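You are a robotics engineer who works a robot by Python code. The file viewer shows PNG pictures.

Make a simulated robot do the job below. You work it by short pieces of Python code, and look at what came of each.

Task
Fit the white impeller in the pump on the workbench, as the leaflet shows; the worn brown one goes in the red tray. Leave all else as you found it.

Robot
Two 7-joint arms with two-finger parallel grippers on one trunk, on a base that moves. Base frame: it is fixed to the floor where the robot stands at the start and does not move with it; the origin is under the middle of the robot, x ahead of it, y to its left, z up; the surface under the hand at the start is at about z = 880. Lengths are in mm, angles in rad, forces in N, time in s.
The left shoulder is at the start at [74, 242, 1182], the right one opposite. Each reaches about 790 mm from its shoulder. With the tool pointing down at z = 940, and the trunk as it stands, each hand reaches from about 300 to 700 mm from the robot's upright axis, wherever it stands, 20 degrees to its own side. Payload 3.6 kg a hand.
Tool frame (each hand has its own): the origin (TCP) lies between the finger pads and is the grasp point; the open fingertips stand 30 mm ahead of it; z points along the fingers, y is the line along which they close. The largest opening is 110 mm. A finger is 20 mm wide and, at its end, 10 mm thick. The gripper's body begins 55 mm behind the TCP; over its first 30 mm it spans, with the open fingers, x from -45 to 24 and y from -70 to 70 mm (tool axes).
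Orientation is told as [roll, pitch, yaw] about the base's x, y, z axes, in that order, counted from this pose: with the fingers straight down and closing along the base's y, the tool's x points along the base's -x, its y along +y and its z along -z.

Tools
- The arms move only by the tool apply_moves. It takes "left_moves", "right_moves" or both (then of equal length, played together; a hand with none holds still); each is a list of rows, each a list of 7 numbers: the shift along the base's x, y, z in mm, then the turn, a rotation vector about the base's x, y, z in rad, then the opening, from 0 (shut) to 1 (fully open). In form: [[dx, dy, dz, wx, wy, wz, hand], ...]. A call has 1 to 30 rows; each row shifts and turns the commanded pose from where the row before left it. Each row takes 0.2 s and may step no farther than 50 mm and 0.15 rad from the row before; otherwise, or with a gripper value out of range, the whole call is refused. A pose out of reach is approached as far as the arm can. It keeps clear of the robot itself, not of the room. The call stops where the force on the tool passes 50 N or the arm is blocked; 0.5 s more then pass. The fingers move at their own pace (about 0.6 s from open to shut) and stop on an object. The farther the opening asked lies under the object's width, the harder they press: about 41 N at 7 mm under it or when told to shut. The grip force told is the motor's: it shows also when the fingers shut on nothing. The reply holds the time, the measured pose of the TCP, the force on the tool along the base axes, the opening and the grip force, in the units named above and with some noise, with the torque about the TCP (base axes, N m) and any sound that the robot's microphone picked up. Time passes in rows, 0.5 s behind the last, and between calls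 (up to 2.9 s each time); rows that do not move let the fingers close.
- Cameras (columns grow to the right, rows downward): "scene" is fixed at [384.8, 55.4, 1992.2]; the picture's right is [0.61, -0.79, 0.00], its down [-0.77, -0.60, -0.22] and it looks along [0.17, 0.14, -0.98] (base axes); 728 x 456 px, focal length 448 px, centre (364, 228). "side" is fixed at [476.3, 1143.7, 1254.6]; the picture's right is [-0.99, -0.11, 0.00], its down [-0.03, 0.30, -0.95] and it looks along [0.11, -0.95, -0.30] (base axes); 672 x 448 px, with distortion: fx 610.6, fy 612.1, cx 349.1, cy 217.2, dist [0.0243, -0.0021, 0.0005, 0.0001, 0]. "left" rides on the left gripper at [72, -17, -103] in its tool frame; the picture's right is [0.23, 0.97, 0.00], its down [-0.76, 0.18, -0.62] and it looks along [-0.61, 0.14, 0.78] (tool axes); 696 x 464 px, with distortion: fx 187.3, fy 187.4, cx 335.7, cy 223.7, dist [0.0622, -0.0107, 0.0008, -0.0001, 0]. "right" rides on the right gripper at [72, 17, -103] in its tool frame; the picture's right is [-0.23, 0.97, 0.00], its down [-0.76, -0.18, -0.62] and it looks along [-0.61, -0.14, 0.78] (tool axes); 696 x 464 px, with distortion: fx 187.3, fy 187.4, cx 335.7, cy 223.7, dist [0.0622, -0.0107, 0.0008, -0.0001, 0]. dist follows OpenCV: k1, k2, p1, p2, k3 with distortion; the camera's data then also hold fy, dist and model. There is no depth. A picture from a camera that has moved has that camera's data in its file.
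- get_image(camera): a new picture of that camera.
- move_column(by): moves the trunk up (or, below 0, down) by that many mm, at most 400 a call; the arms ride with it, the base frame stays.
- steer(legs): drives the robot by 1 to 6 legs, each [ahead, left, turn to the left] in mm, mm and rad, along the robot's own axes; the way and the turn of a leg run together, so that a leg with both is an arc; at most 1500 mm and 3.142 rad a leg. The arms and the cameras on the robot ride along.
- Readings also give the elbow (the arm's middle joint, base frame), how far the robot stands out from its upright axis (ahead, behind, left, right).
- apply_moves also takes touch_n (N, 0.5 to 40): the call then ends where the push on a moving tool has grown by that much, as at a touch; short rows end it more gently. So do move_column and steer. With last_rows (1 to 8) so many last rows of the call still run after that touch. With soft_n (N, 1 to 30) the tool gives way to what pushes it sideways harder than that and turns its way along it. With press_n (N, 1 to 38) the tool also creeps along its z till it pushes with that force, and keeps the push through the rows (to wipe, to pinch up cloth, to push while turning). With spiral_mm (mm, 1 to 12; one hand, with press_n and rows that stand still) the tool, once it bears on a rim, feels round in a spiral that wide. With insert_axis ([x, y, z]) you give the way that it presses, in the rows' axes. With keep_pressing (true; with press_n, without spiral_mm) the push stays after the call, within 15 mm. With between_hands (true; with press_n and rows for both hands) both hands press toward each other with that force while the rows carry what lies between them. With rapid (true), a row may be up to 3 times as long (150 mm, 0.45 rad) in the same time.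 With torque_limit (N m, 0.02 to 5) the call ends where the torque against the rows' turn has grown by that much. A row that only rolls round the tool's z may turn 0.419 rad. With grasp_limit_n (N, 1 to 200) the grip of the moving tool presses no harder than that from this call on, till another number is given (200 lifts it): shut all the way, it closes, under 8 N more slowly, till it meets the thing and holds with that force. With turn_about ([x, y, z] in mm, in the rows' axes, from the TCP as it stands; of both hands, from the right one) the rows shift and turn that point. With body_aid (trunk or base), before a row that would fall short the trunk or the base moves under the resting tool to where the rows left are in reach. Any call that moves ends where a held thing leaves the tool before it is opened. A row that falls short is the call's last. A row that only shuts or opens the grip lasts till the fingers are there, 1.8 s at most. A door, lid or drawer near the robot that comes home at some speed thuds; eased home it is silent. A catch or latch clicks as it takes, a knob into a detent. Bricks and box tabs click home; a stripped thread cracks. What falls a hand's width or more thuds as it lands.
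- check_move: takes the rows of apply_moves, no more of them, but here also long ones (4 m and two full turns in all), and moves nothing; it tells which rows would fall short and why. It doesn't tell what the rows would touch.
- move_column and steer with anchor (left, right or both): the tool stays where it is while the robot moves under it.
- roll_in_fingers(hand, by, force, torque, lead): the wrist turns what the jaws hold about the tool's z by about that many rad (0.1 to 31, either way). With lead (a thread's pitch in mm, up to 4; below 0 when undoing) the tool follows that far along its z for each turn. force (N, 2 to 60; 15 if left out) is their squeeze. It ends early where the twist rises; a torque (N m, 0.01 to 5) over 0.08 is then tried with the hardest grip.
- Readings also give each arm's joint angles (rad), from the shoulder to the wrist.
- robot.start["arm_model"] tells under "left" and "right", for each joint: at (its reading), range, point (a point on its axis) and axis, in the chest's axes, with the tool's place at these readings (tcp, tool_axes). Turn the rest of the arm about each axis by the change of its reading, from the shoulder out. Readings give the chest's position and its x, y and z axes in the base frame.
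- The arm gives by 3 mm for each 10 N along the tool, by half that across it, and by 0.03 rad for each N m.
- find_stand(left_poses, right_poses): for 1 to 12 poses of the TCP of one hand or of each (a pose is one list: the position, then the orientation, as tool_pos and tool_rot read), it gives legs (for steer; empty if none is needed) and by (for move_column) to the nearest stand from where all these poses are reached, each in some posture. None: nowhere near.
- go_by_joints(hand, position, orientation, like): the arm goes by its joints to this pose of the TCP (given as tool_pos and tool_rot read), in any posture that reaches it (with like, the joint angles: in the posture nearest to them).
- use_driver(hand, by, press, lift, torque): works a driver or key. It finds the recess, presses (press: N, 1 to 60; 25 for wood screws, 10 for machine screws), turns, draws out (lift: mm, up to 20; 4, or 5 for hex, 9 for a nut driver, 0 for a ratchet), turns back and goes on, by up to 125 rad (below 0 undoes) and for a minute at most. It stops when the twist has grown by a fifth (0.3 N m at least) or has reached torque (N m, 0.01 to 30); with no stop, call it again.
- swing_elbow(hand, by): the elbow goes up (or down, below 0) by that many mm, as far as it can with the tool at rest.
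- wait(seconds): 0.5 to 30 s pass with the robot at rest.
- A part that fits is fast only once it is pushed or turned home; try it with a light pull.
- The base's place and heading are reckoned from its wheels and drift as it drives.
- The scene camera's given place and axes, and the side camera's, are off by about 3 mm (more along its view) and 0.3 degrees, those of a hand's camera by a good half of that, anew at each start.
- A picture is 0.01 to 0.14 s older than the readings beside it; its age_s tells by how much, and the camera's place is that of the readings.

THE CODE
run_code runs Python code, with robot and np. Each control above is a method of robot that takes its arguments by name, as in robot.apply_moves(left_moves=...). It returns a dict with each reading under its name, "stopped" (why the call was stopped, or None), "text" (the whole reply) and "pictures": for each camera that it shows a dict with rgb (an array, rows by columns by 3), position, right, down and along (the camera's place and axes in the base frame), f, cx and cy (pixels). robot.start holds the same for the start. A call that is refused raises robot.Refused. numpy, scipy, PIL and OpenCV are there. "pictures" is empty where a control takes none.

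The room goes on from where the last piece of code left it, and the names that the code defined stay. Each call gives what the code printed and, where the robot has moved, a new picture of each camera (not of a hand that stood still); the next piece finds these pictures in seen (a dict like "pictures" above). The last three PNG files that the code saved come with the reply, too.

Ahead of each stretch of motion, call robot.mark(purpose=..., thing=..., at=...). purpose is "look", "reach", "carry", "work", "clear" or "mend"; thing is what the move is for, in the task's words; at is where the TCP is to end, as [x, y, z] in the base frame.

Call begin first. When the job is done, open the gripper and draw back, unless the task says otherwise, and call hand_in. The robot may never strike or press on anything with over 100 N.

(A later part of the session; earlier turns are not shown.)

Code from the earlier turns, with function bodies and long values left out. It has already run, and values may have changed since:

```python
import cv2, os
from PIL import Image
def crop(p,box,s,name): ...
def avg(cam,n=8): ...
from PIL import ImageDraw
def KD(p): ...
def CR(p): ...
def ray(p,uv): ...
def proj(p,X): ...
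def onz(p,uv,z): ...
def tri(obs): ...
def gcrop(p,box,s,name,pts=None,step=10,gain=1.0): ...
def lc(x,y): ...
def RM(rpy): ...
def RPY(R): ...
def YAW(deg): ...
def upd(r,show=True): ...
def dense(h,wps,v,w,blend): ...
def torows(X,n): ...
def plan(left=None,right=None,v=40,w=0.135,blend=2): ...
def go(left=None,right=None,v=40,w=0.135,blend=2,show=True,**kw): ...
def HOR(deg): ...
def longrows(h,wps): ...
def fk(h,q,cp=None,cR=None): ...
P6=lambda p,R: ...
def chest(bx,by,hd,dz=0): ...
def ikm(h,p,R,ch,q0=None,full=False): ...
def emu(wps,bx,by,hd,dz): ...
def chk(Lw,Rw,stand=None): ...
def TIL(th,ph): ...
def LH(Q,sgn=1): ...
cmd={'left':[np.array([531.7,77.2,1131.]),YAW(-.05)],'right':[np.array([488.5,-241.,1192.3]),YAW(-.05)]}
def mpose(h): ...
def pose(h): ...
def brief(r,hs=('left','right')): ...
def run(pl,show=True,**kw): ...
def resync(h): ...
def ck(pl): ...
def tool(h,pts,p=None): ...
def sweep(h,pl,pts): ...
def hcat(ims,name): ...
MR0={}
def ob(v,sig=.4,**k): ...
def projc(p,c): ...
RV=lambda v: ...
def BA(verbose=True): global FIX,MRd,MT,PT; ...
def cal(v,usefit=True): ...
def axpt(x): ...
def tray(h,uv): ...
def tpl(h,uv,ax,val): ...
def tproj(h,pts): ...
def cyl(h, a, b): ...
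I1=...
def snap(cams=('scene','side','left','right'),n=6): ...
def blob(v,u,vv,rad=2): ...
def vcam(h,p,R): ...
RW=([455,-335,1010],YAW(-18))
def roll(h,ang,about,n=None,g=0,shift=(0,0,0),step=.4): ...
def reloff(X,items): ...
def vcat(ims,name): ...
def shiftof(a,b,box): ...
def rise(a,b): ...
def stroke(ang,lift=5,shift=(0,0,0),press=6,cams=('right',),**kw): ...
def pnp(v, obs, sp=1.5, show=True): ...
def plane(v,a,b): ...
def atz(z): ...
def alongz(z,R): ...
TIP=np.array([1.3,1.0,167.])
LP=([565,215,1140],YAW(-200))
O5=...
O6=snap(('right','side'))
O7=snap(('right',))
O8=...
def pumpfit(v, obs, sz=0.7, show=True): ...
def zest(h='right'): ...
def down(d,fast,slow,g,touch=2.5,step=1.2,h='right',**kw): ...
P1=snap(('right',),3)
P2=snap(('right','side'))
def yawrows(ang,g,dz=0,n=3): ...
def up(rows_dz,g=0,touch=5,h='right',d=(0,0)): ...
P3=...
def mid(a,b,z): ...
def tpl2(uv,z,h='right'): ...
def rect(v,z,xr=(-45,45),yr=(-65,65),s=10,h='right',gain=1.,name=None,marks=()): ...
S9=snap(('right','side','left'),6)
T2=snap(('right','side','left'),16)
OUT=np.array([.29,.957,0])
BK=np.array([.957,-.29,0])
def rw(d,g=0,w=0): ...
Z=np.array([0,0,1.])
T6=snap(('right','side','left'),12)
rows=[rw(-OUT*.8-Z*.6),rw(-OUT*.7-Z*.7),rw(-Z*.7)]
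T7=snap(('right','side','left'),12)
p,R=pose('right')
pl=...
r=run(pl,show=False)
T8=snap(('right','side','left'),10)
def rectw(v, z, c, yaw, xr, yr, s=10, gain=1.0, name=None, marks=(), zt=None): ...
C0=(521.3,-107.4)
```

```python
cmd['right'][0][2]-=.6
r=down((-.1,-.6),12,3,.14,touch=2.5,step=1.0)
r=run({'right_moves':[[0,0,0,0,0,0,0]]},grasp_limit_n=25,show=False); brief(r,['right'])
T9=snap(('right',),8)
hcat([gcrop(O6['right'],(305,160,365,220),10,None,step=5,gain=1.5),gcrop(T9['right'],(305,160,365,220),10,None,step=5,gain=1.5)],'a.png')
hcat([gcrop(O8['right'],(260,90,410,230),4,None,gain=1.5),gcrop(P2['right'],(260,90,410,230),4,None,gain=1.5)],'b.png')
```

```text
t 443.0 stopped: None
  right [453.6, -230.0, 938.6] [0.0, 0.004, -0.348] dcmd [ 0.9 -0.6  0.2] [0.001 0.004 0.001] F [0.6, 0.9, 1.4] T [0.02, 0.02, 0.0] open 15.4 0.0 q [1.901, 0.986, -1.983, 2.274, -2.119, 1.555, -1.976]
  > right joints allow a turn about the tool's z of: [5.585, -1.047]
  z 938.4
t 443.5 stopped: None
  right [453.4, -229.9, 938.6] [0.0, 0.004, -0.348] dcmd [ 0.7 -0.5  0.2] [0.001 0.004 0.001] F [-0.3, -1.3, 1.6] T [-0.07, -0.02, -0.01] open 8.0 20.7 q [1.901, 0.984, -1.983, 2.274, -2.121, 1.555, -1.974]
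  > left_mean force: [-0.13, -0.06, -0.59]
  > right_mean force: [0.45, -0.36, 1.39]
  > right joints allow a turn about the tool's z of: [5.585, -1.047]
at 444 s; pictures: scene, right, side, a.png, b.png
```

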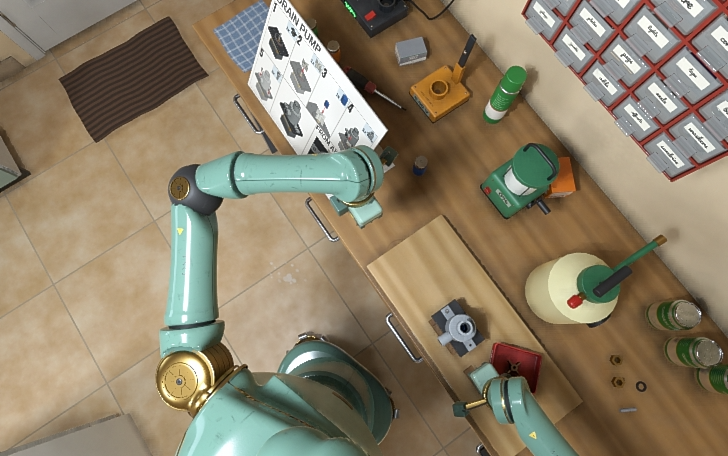

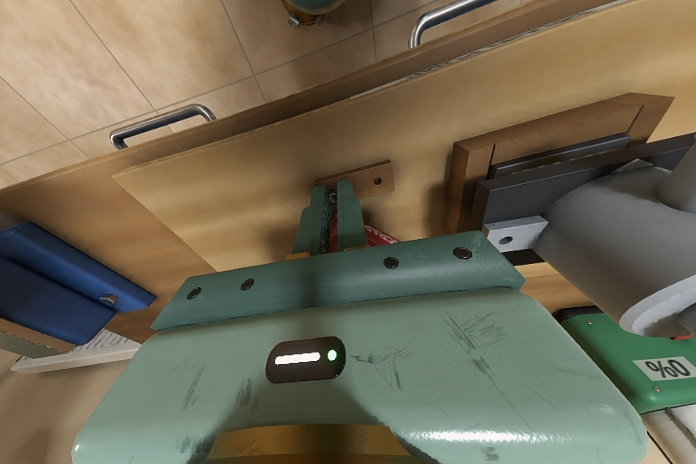

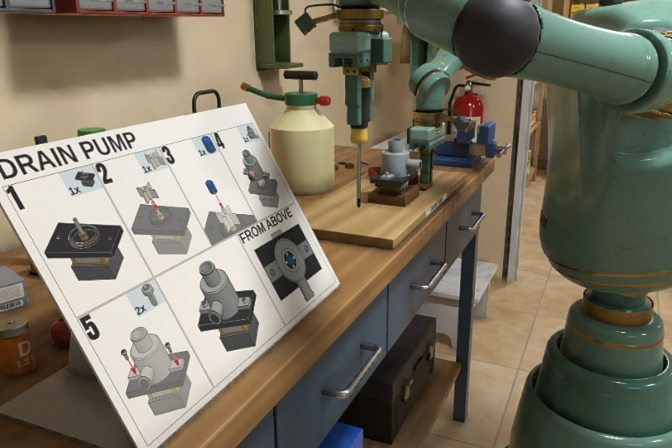

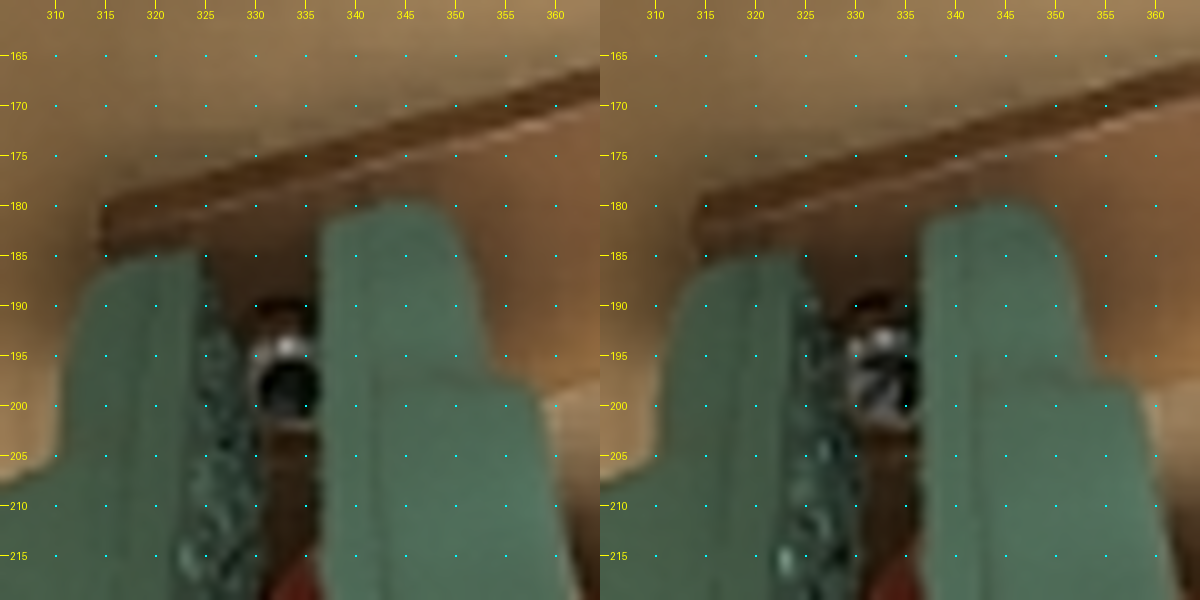

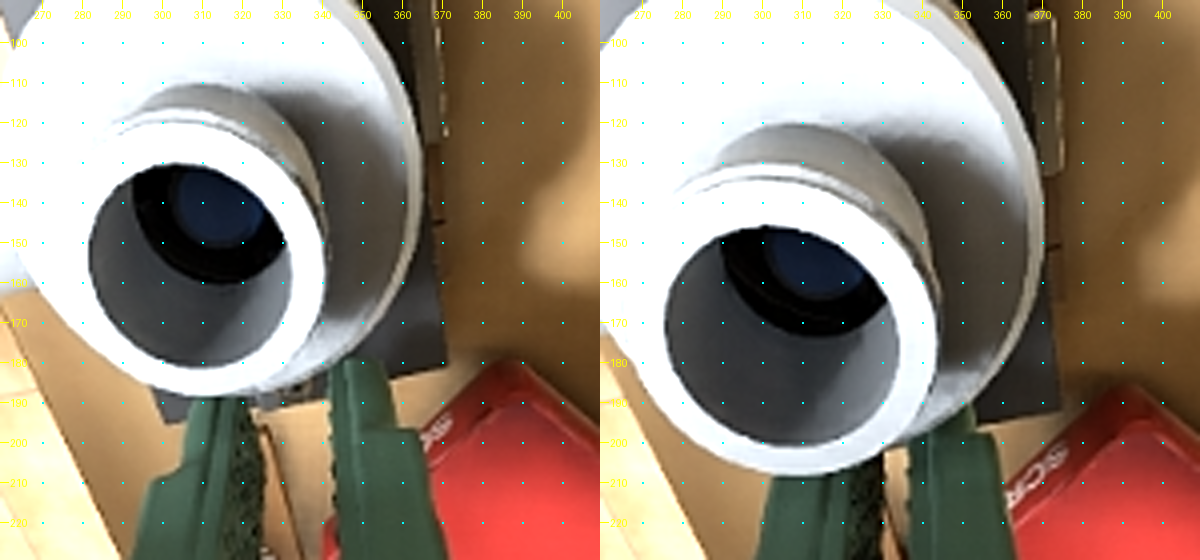

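```python
robot.mark(purpose='carry',thing='second cover screw',at=[508,-148.5,992.5])
p,R=pose('right')
r=run({'right_moves':[rw(Z*2),rw(Z*5),rw(Z*12),rw(Z*20)]},show=False)
U1=snap(('right','side'),8)
pl=plan(right=[(p+[4,4,85],YAW(-32),0),([485,-190,1035],YAW(-80),0),([508.0,-148.7,1025],YAW(-106.2),0),([508.0,-148.7,1004.5],YAW(-106.2),0)],v=28,w=.145)
r=run(pl,show=False); brief(r,['right'])
U2=snap(('right','side','left'),10); zz=zest('right'); print(zz)
hcat([rect(O5['right'],37.5,(-15,10),(-10,10),22,gain=1.8),rect(P3['right'],37.5,(-15,10),(-10,10),22,gain=1.8),rect(U1['right'],37.5,(-15,10),(-10,10),22,gain=1.8)],'a.png')
hcat([rect(P2['right'],49.7,(-20,105),(-45,45),8,gain=1.8),rect(U2['right'],zz-955,(-20,105),(-45,45),8,gain=1.8)],'b.png')
```

```text
t 447.8 stopped: None
  right [506.4, -150.3, 1006.1] [-0.003, 0.004, -1.85] dcmd [-1.6 -1.6  1.6] [0.005 0.002 0.004] F [-0.5, -0.2, 0.7] T [-0.02, 0.0, -0.03] open 8.0 32.5 q [1.887, 0.698, -1.723, 2.03, -2.025, 1.775, -0.527]
  > right joints allow a turn about the tool's z of: [4.014, -2.443]
1005.9284529798404
at 448 s; pictures: scene, right, side, a.png, b.png
```

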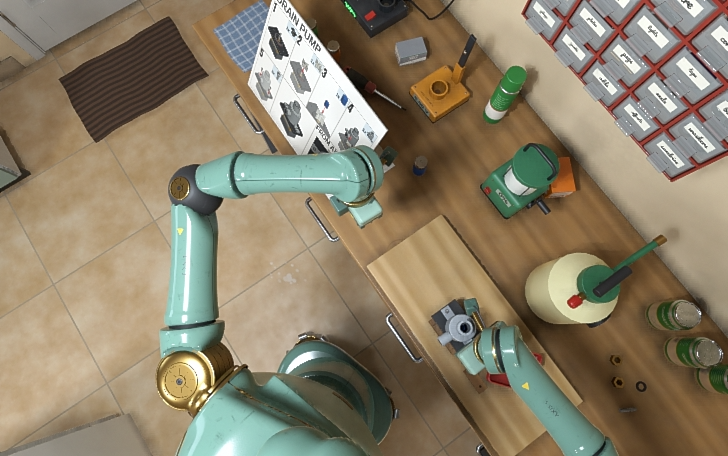

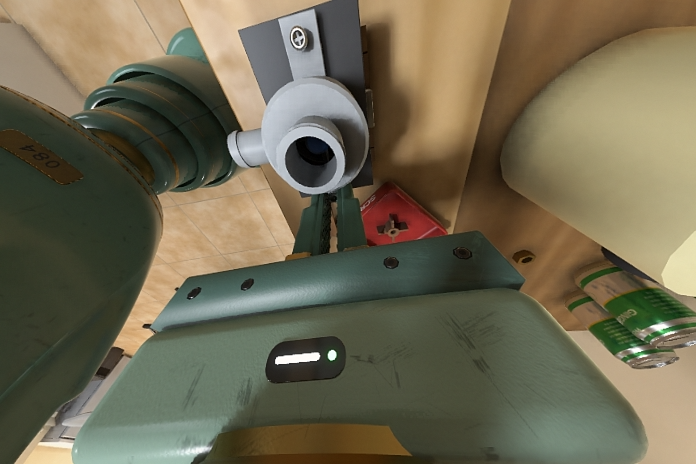

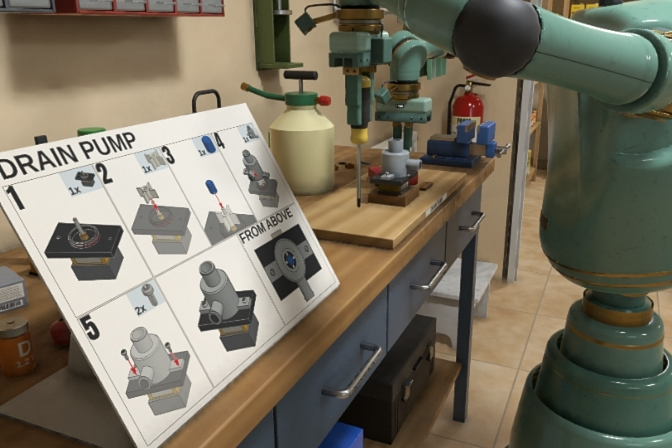

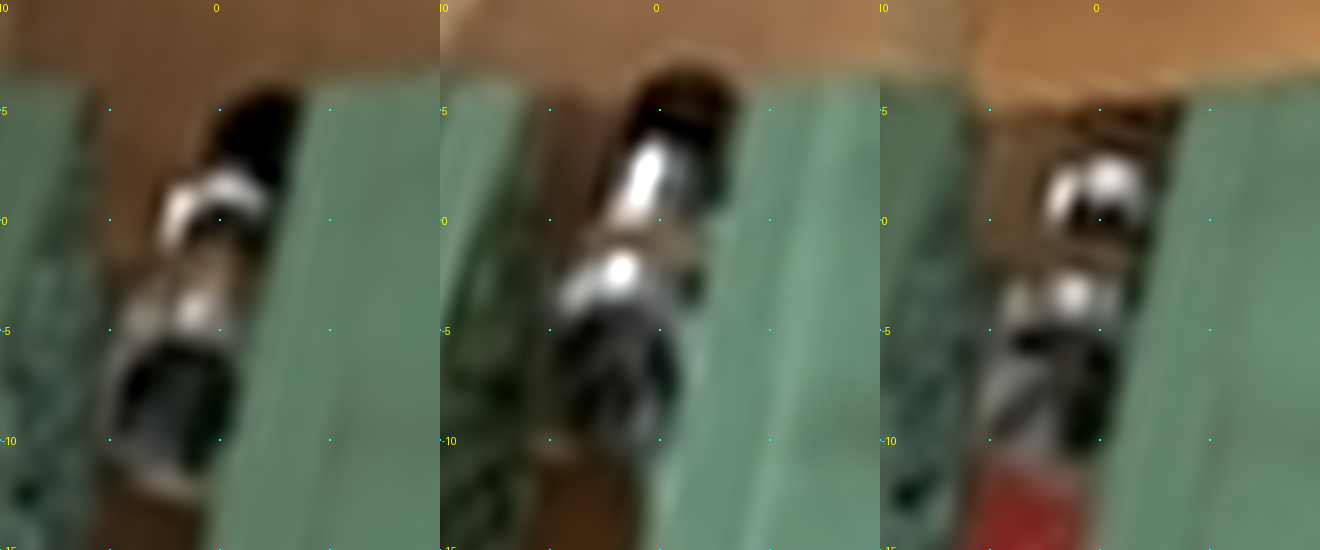

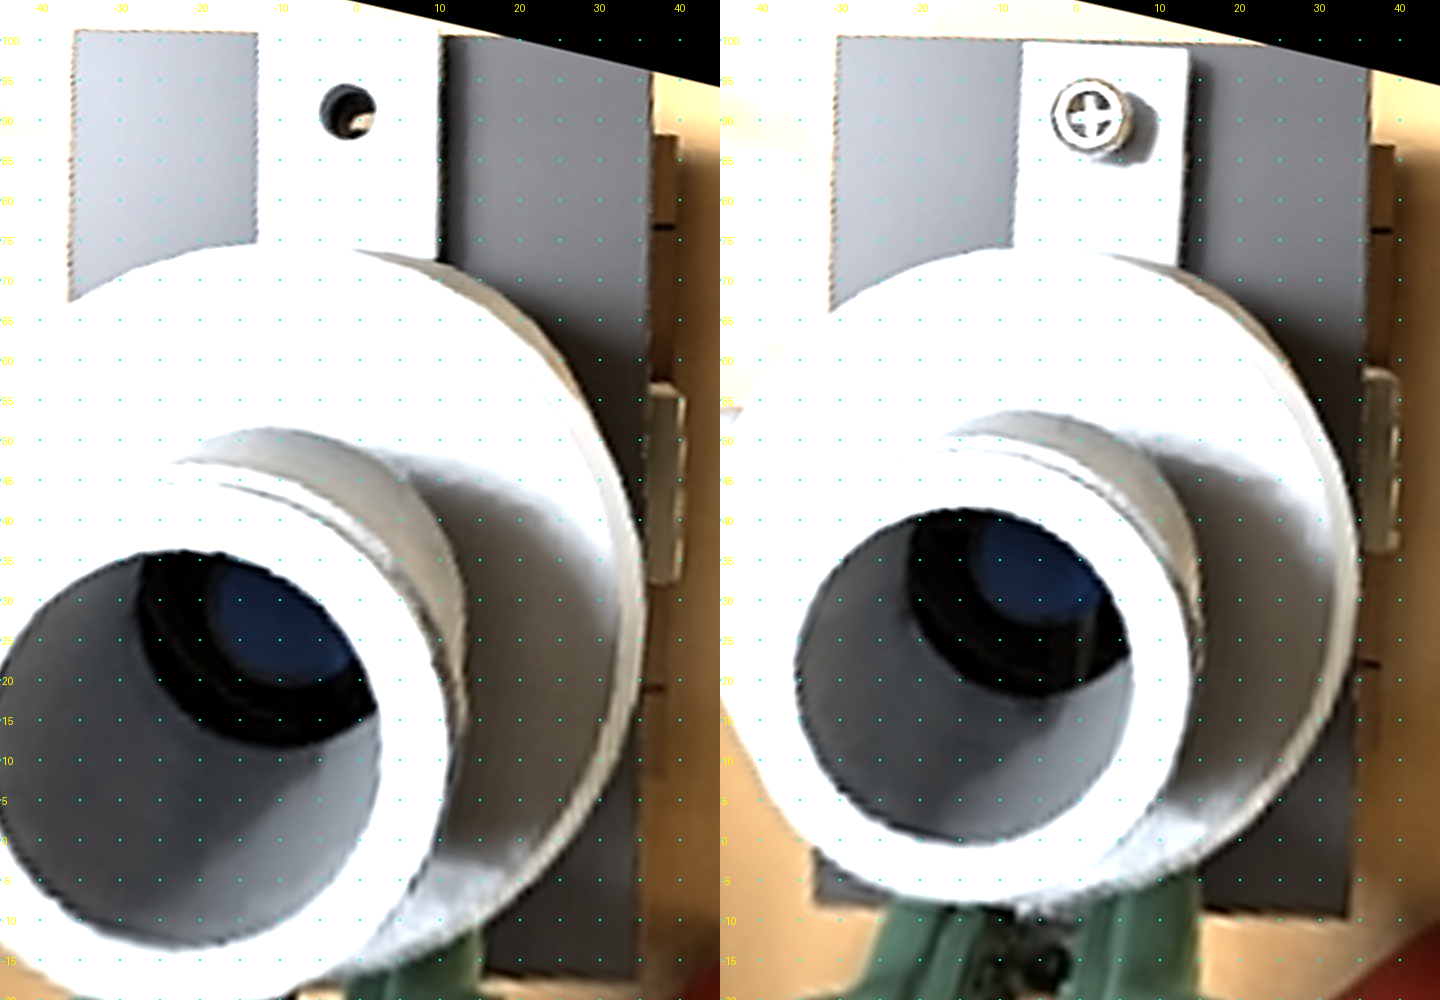

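```python
cmd['right'][0][2]=1006.3
rows=[rw(OUT*.2-Z*2.5),rw(-Z*2.5),rw(-Z*1.5),rw(-Z*1.5),rw(-Z*1.5)]+[rw(-Z*1.)]*6
r=run({'right_moves':rows},touch_n=3,show=False)
if r['stopped']: cmd['right'][0][2]=zest('right')-.3*max(0,r['right_ft_force'][2])
brief(r,['right']); zz=zest('right'); print(cmd['right'][0],zz)
U3=snap(('right','side','left'),10)
hcat([rect(P1['right'],37,(-20,105),(-45,45),8,gain=1.2),rect(U3['right'],zz-955,(-20,105),(-45,45),8,gain=1.2)],'b.png')
```

```text
t 449.3 stopped: stopped in row 5 (right hand): the force on the tool changed by as much as was asked; the commanded pose now lies on the row's line, as far along as the tool got
  right [508.3, -148.9, 1000.1] [-0.003, 0.004, -1.848] dcmd [ 0.2 -0.4 -0. ] [0.005 0.002 0.006] F [-0.1, -0.2, 0.2] T [-0.04, 0.0, 0.02] open 8.0 32.1 q [1.873, 0.696, -1.728, 2.028, -2.035, 1.763, -0.522]
  > right joints allow a turn about the tool's z of: [4.014, -2.443]
  > stopped in row 5 (right hand): the force on the tool changed by as much as was asked; the commanded pose now lies on the row's line, as far along as the tool got
[ 508.058      -148.5086     1000.14340151] 1000.2034015123381
at 449 s; pictures: scene, right, side, b.png
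```

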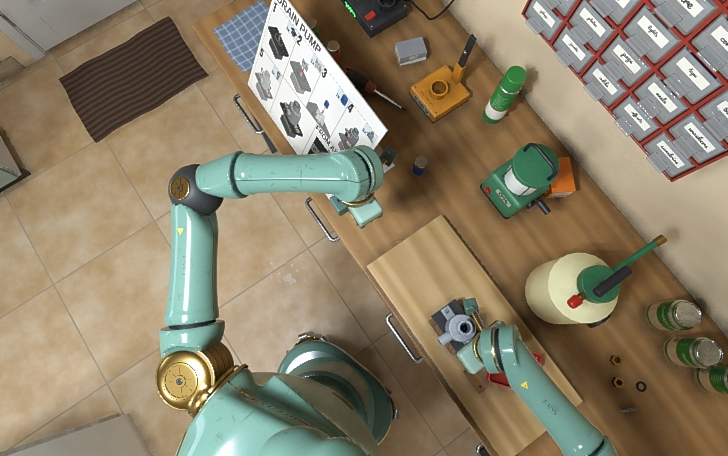

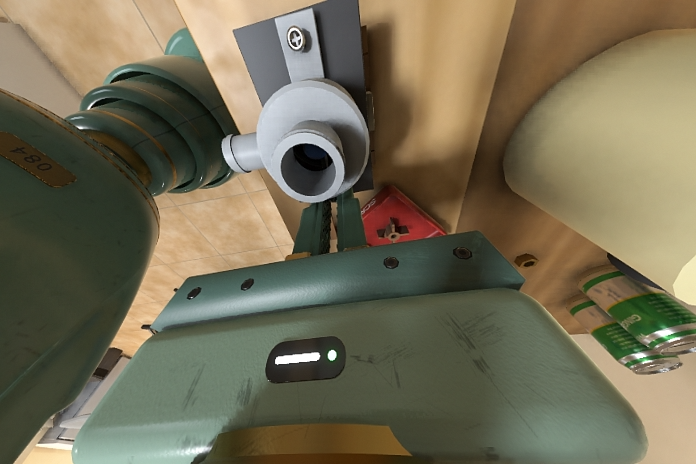

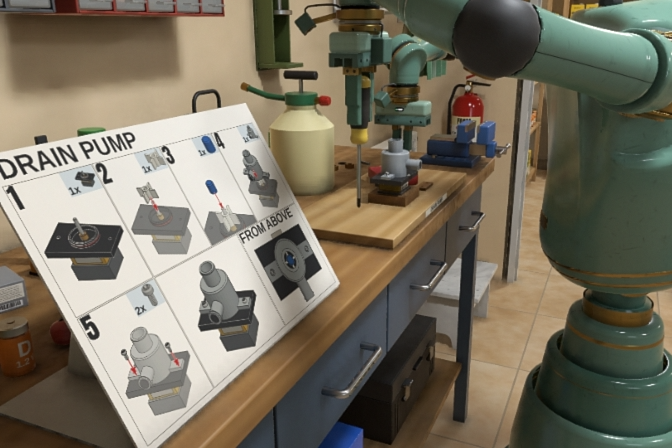

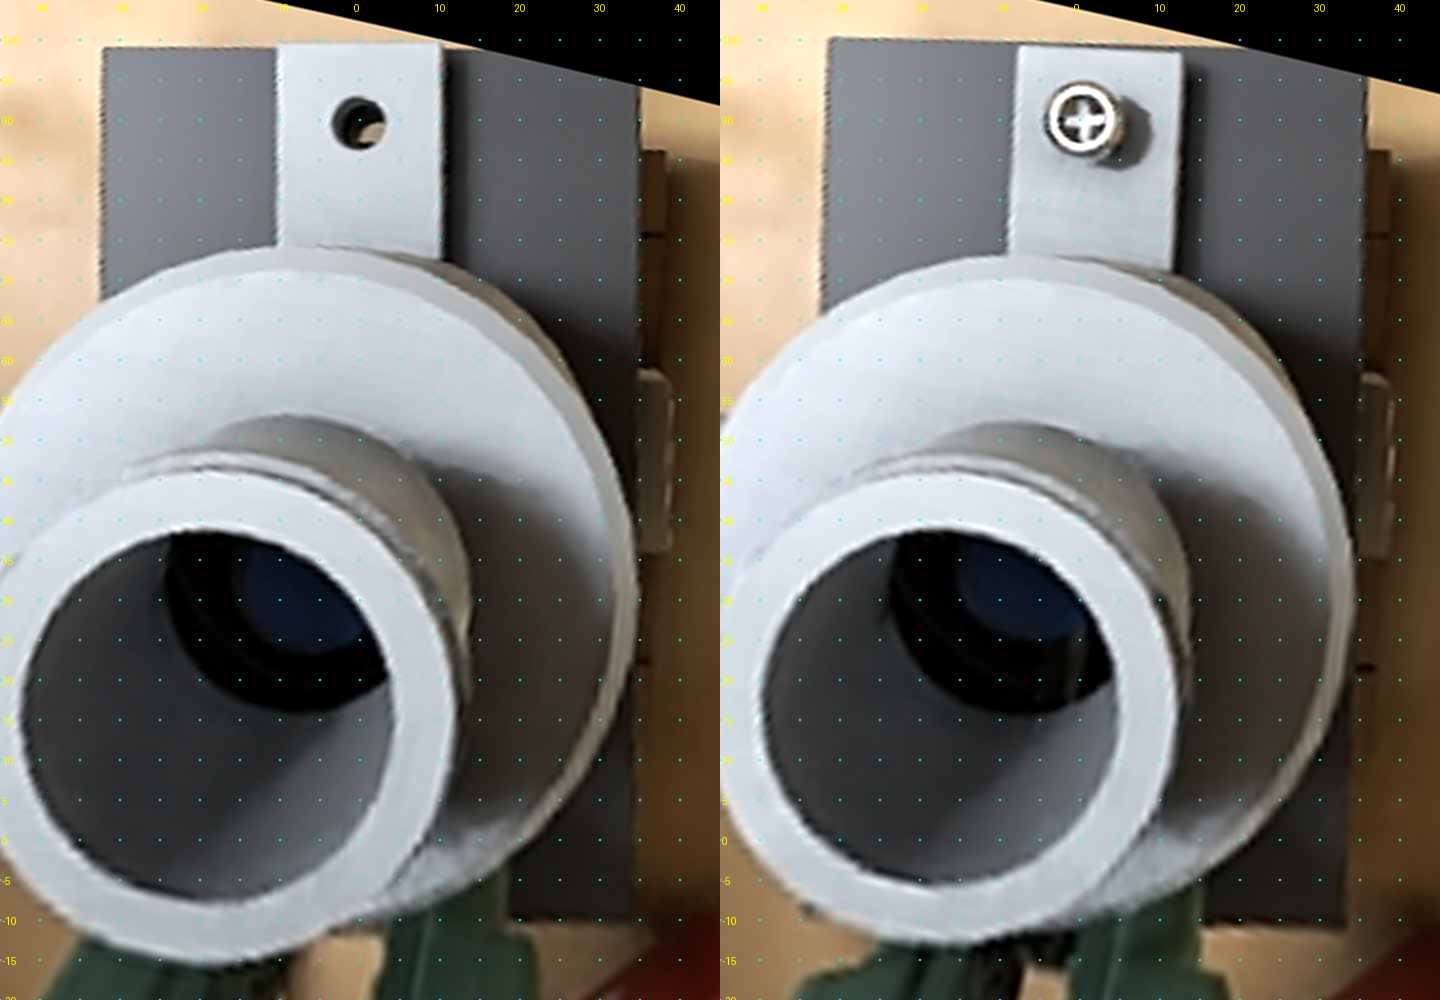

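```python
rows=[rw(-BK*.5+Z*.3),rw(-BK*.55),rw(-Z*.8)]+[rw(-Z*1.)]*8
r=run({'right_moves':rows},touch_n=3,show=False)
if r['stopped']: cmd['right'][0][2]=zest('right')-.3*max(0,r['right_ft_force'][2])
brief(r,['right']); zz=zest('right'); print(cmd['right'][0],zz)
U4=snap(('right','side','left'),10)
hcat([rect(U3['right'],45.2,(-20,105),(-45,45),8,gain=1.2),rect(U4['right'],zz-955,(-20,105),(-45,45),8,gain=1.2)],'b.png')
```

```text
t 452.2 stopped: stopped in row 11 (right hand): the force on the tool changed by as much as was asked; the commanded pose now lies on the row's line, as far along as the tool got
  right [507.5, -148.8, 993.5] [-0.001, 0.004, -1.848] dcmd [ 0.4 -0.6  0.2] [ 0.004 -0.     0.006] F [2.1, -0.2, 0.2] T [-0.01, -0.01, 0.0] open 8.0 24.4 q [1.859, 0.696, -1.733, 2.035, -2.049, 1.751, -0.508]
  > right joints allow a turn about the tool's z of: [4.014, -2.618]
  > stopped in row 11 (right hand): the force on the tool changed by as much as was asked; the commanded pose now lies on the row's line, as far along as the tool got
[ 507.05315    -148.2041      993.33606412] 993.3960641206014
at 452 s; pictures: scene, right, side, b.png
```

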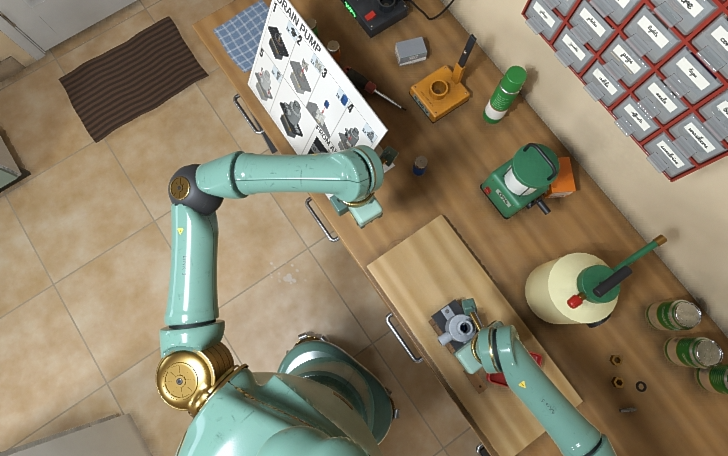

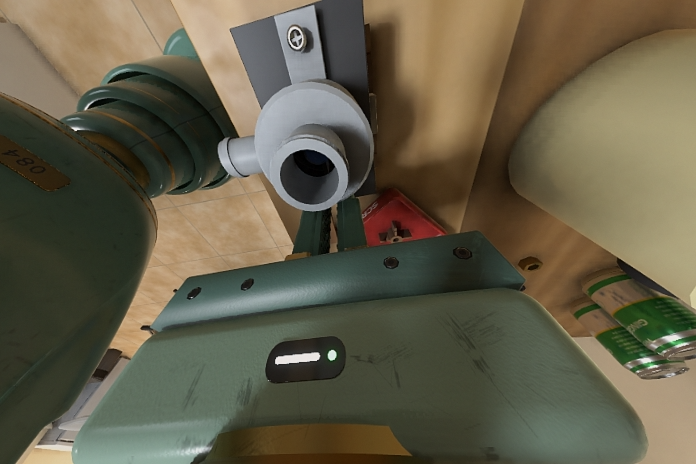

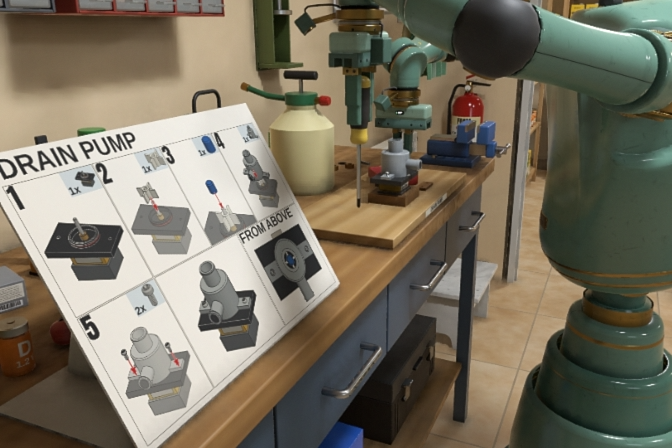

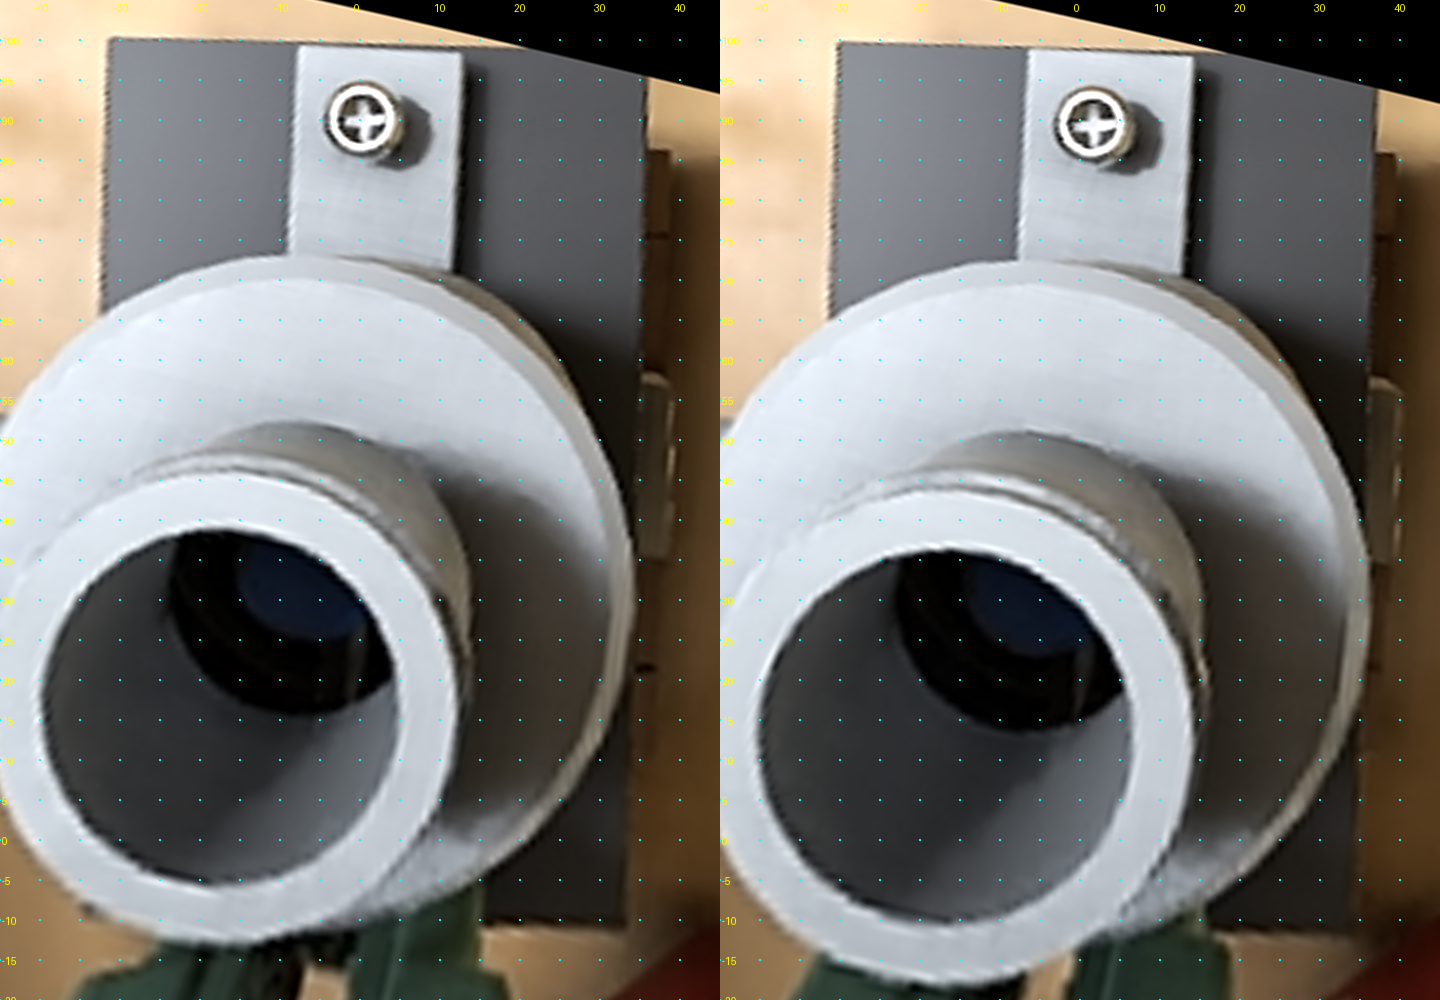

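```python
robot.mark(purpose='work',thing='second cover screw',at=[507.7,-148.5,992.3])
r=run({'right_moves':[rw(BK*.45-Z*.7),rw(-Z*.7),rw(-Z*.7)]},show=False); brief(r,['right']); print(zest('right'))
r=run({'right_moves':roll('right',.35,[-.2,0,0],n=4)+[rw(Z*0)]*2},torque_limit=.15,show=False); brief(r,['right'])
U5=snap(('right','side','left'),10); zz=zest('right'); print(zz)
hcat([rect(U4['right'],38.4,(-20,105),(-45,45),8,gain=1.2),rect(U5['right'],zz-955,(-20,105),(-65,45),8,gain=1.2)],'b.png')
print(RW,LP,TIP)
```

```text
t 452.8 stopped: None
  right [507.5, -149.1, 993.1] [-0.001, 0.004, -1.848] dcmd [ 0.  -0.8  1.9] [ 0.004 -0.     0.006] F [0.6, 0.8, 3.7] T [-0.02, -0.01, 0.0] open 8.0 24.3 q [1.859, 0.698, -1.733, 2.033, -2.049, 1.749, -0.51]
  > right joints allow a turn about the tool's z of: [4.014, -2.618]
992.9868912832547
t 454.1 stopped: None
  right [507.9, -149.0, 993.1] [-0.003, 0.0, -2.203] dcmd [ 0.4 -0.6  1.9] [0.002 0.002 0.001] F [-0.9, 0.8, 4.8] T [-0.02, 0.01, 0.01] open 8.0 23.9 q [1.826, 0.696, -1.695, 2.028, -2.08, 1.791, -0.175]
  > left_mean force: [-0.1, -0.08, -0.41]
  > right_mean force: [-0.92, -0.72, 4.68]
  > right joints allow a turn about the tool's z of: [3.665, -2.967]
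993.3512396287615
([455, -335, 1010], array([[-0.95105652,  0.30901699,  0.        ],
       [ 0.30901699,  0.95105652,  0.        ],
       [ 0.        ,  0.        , -1.        ]])) ([565, 215, 1140], array([[ 0.93969262, -0.34202014,  0.        ],
       [-0.34202014, -0.93969262,  0.        ],
       [ 0.        ,  0.        , -1.        ]])) [  1.3   1.  167. ]
at 454 s; pictures: scene, right, side, b.png
```

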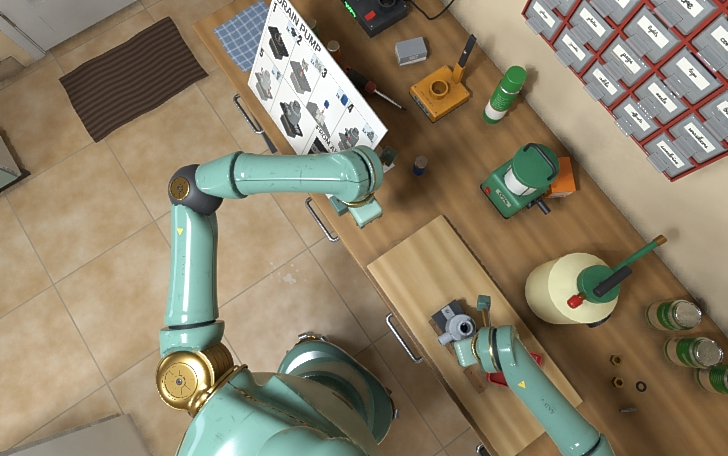

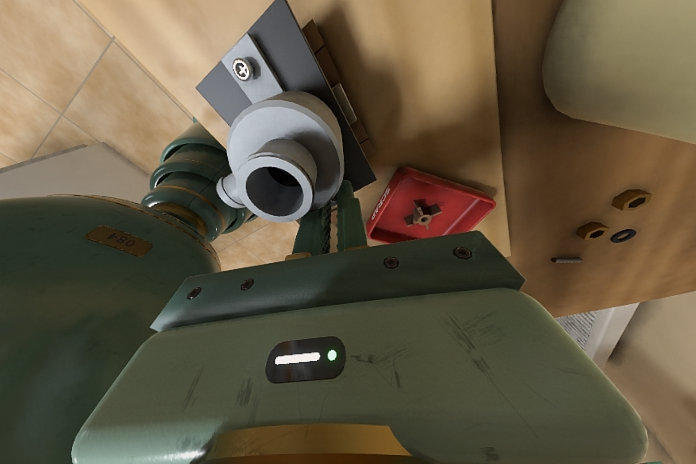

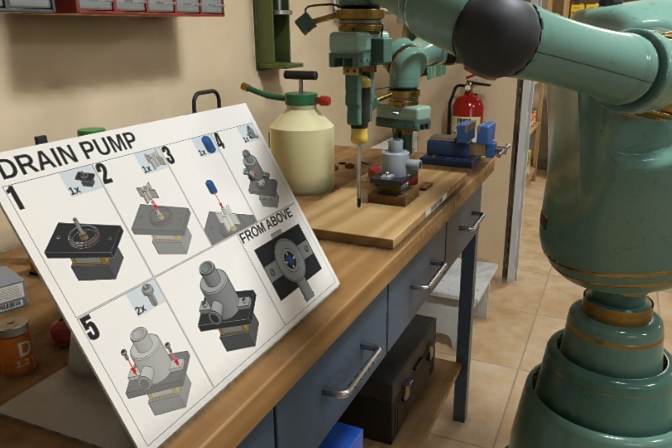

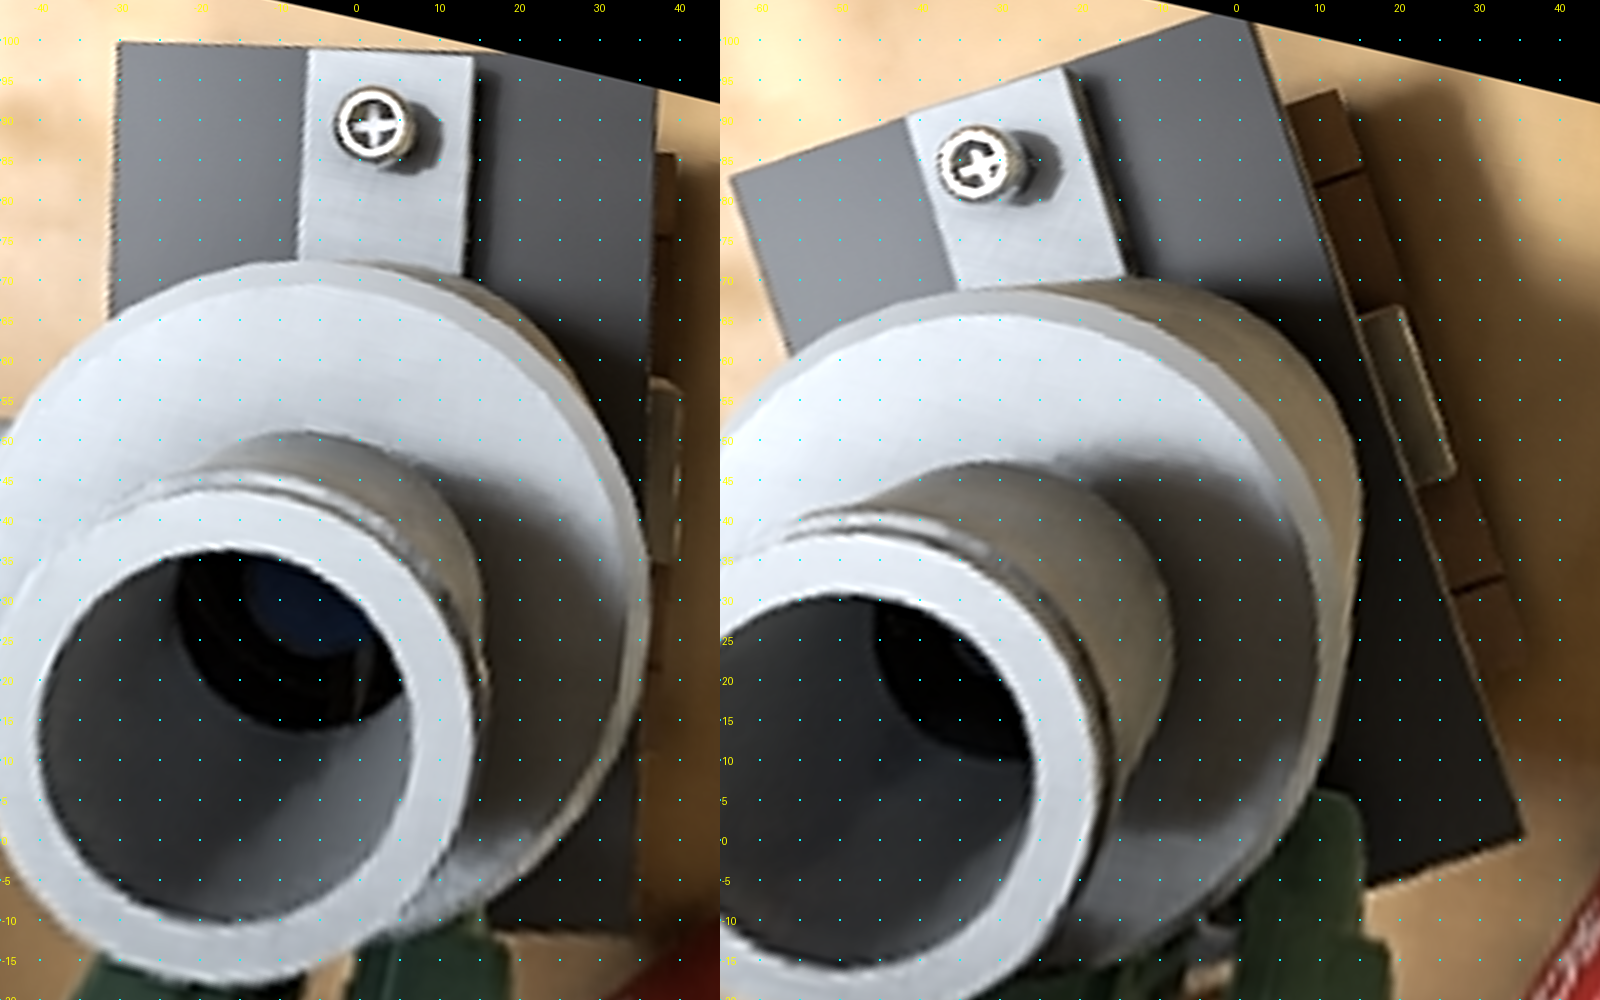

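```python
p,R=pose('right')
robot.mark(purpose='clear',thing='second cover screw',at=list(RW[0]))
run({'right_moves':[[-.1,-.1,1.2,0,0,0,.14],[0,0,0,0,0,0,.14]]},show=False)
SL=np.array([534.3,-64.8,967.]); SR=np.array([507.7,-148.7,967.])
RL=YAW(-200); tl=SL+[0,0,8]-RL@TIP
robot.mark(purpose='carry',thing='screwdriver',at=list(map(float,tl)))
plr=plan(right=[(p+[0,0,16],None,.14),(p+[-3,-10,32],YAW(-116),.14),([485,-220,1032],YAW(-80),.25),([460,-310,1016],YAW(-35),.42),(RW[0],RW[1],.42)],v=32,w=.145)
n=len(plr['right_moves'])
pll=plan(left=[(tl+[8,60,14],None,0),(tl+[0,0,10],None,0),(tl,None,0)],v=26)
m=len(pll['left_moves']); print(n,m)
N=max(n,m+4)
pl={'right_moves':plr['right_moves']+[[0,0,0,0,0,0,.42]]*(N-n),'left_moves':[[0]*7]*(N-m)+pll['left_moves']}
r=run(pl,show=False,grasp_limit_n=200); brief(r)
V1=snap(('right','side','left'),10)
hcat([gcrop(V1['left'],(315,115,360,160),14,None,step=5,gain=1.2),gcrop(V1['side'],(372,150,402,185),18,None,step=5,gain=1.2)],'a.png')
gcrop(V1['right'],(560,70,696,160),9,'b.png',gain=1.2)
```

```text
16 14
t 458.9 stopped: None
  left [533.0, -63.7, 1143.0] [-0.003, 0.001, 2.796] dcmd [-0.4 -0.3  1. ] [ 0.002 -0.002  0.003] F [0.3, -0.6, -1.5] T [0.0, 0.02, -0.01] open 29.1 41.2 q [2.014, -0.012, -1.454, 1.323, 2.592, -2.175, -1.347]
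  right [454.2, -336.6, 1010.3] [0.003, 0.005, -0.308] dcmd [-0.8 -1.6  0.3] [0.004 0.004 0.006] F [-0.6, -0.1, -0.1] T [-0.03, 0.0, 0.02] open 46.1 0.0 q [2.142, 1.332, -1.976, 2.227, -2.063, 1.833, -2.538]
  > left joints allow a turn about the tool's z of: [2.094, -4.712]
  > right joints allow a turn about the tool's z of: [5.585, -0.524]
at 459 s; pictures: scene, right, left, side, a.png, b.png
```

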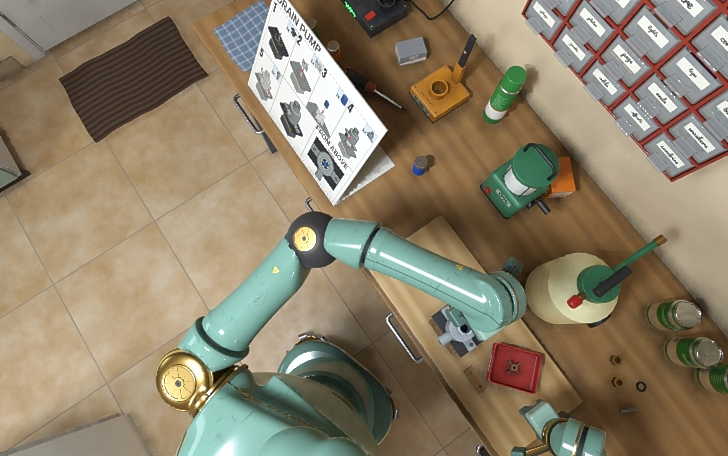

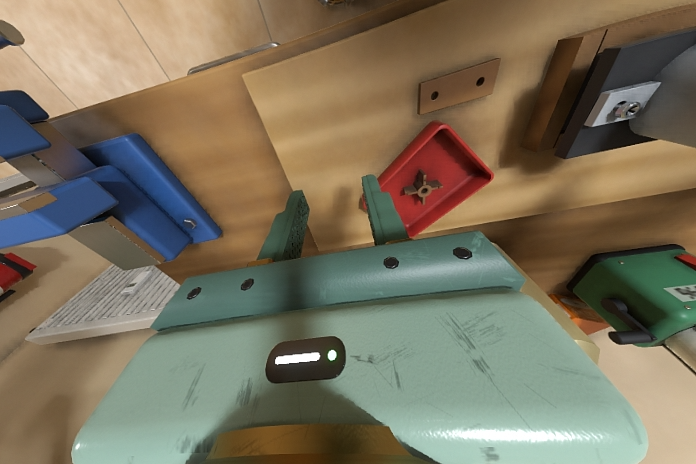

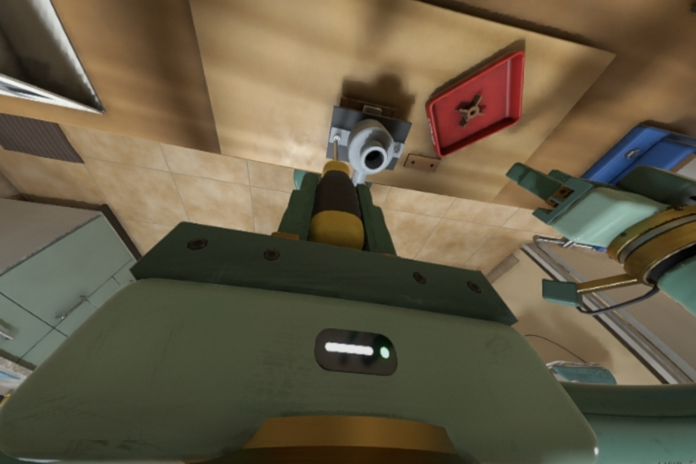

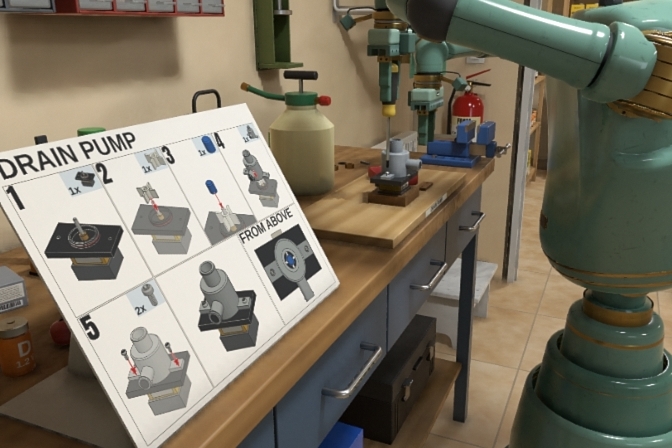

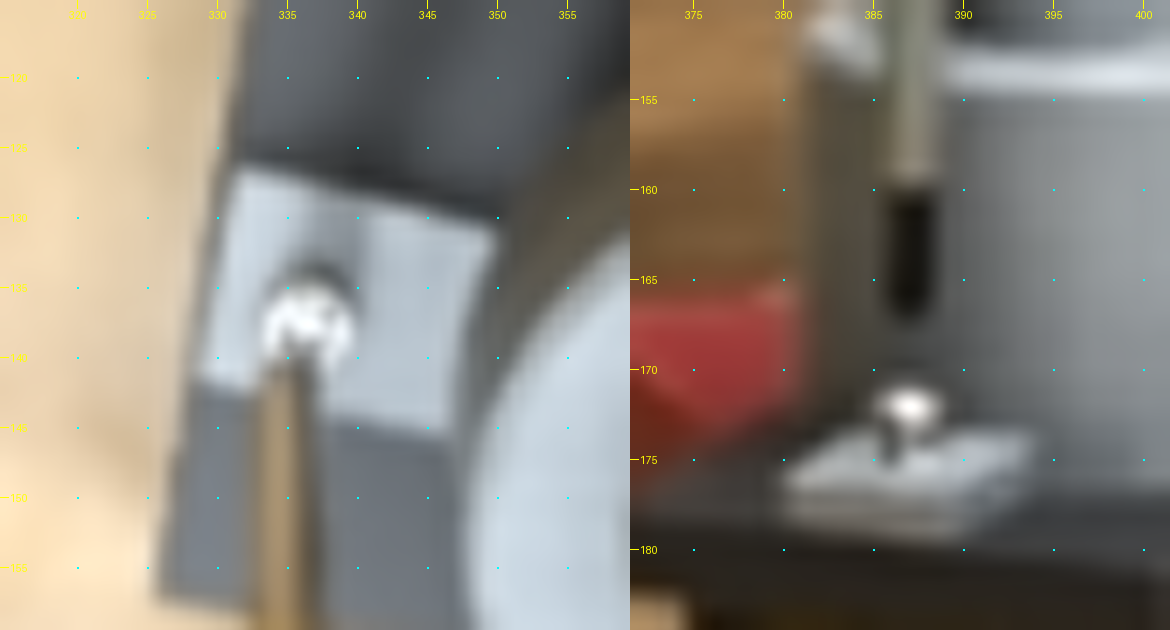

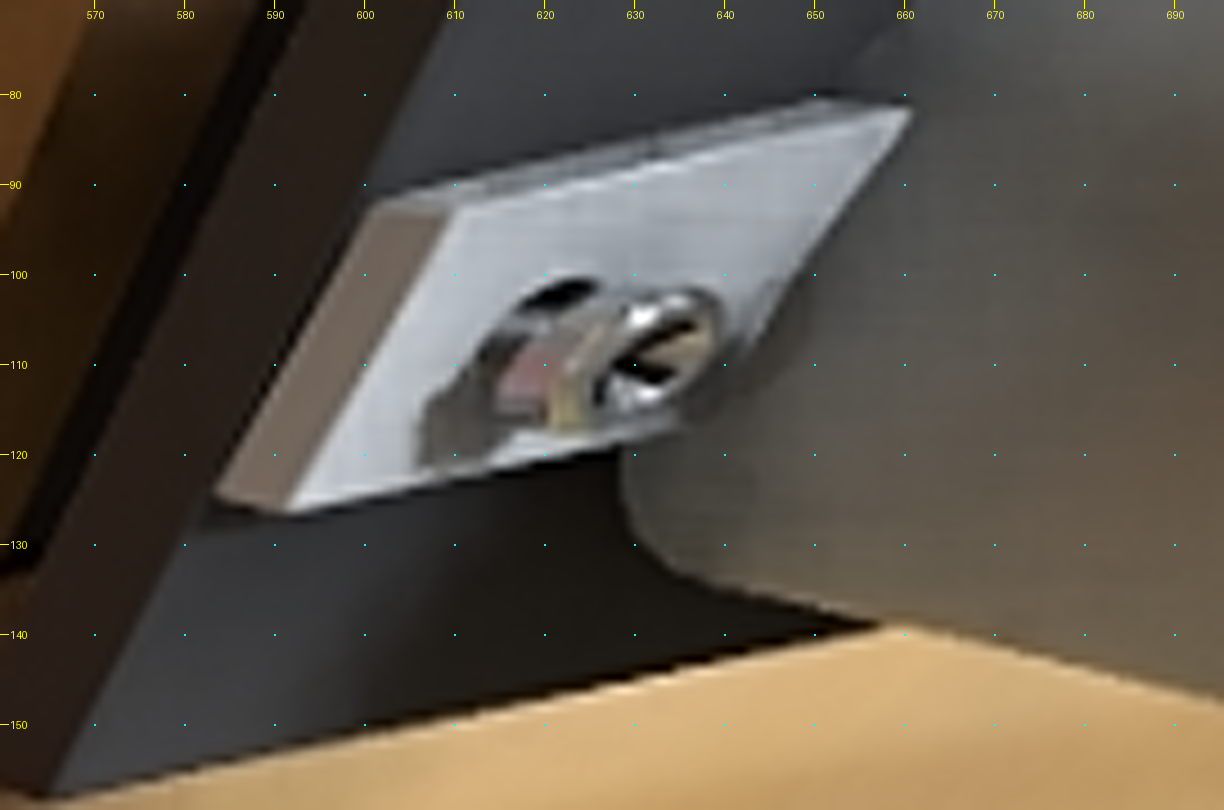

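```python
robot.mark(purpose='work',thing='left cover screw',at=[533.4,-63.6,1128])
run({'left_moves':[rw([0,-.2,-2]),rw([0,-.1,-2])]},show=False)
r=robot.use_driver(hand='left',by=40,press=10,lift=4,torque=.25); upd(r)
V2=snap(('right','side','left'),10)
hcat([gcrop(x['side'],(372,150,402,185),16,None,step=5,gain=1.2) for x in (V1,V2,I1)],'a.png')
hcat([gcrop(x['left'],(280,100,400,260),5,None,gain=1.2) for x in (V1,V2)],'b.png')
```

```text
time: 525.5
left_tool_pos: [534.6, -64.0, 1134.7]
left_tool_rot: [0.001, -0.009, 1.454]
left_ft_force: [1.3, 0.2, 0.0]
left_torque: [0.0, 0.01, 0.0]
left_opening: 29.1
left_grip_force: 40.7
left_joint angles: [1.716, -0.105, -1.075, 1.321, 2.717, -2.852, -2.15]
left_elbow: [460.7, 181.5, 1195.4]
right_tool_pos: [454.0, -336.2, 1010.8]
right_tool_rot: [0.003, 0.005, -0.308]
right_ft_force: [-0.2, 0.3, 0.0]
right_torque: [0.0, -0.03, -0.02]
right_opening: 46.1
right_grip_force: 0.0
right_joint angles: [2.143, 1.33, -1.976, 2.227, -2.061, 1.834, -2.538]
right_elbow: [247.8, -538.2, 1211.9]
trunk travel left (down, up): [-299.0, 464.0]
robot x, y, heading: [75.8, 2.0, -0.007]
stands out: [514.0, 301.0, 300.0, 608.0]
chest position: [134.1, -0.5, 1184.6]
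chest axes: [[0.9888, -0.0014, -0.1493], [0.0014, 1.0, 0.0002], [0.1493, -0.0004, 0.9888]]
turned: 17.942
at 525 s; pictures: scene, left, side, a.png, b.png
```

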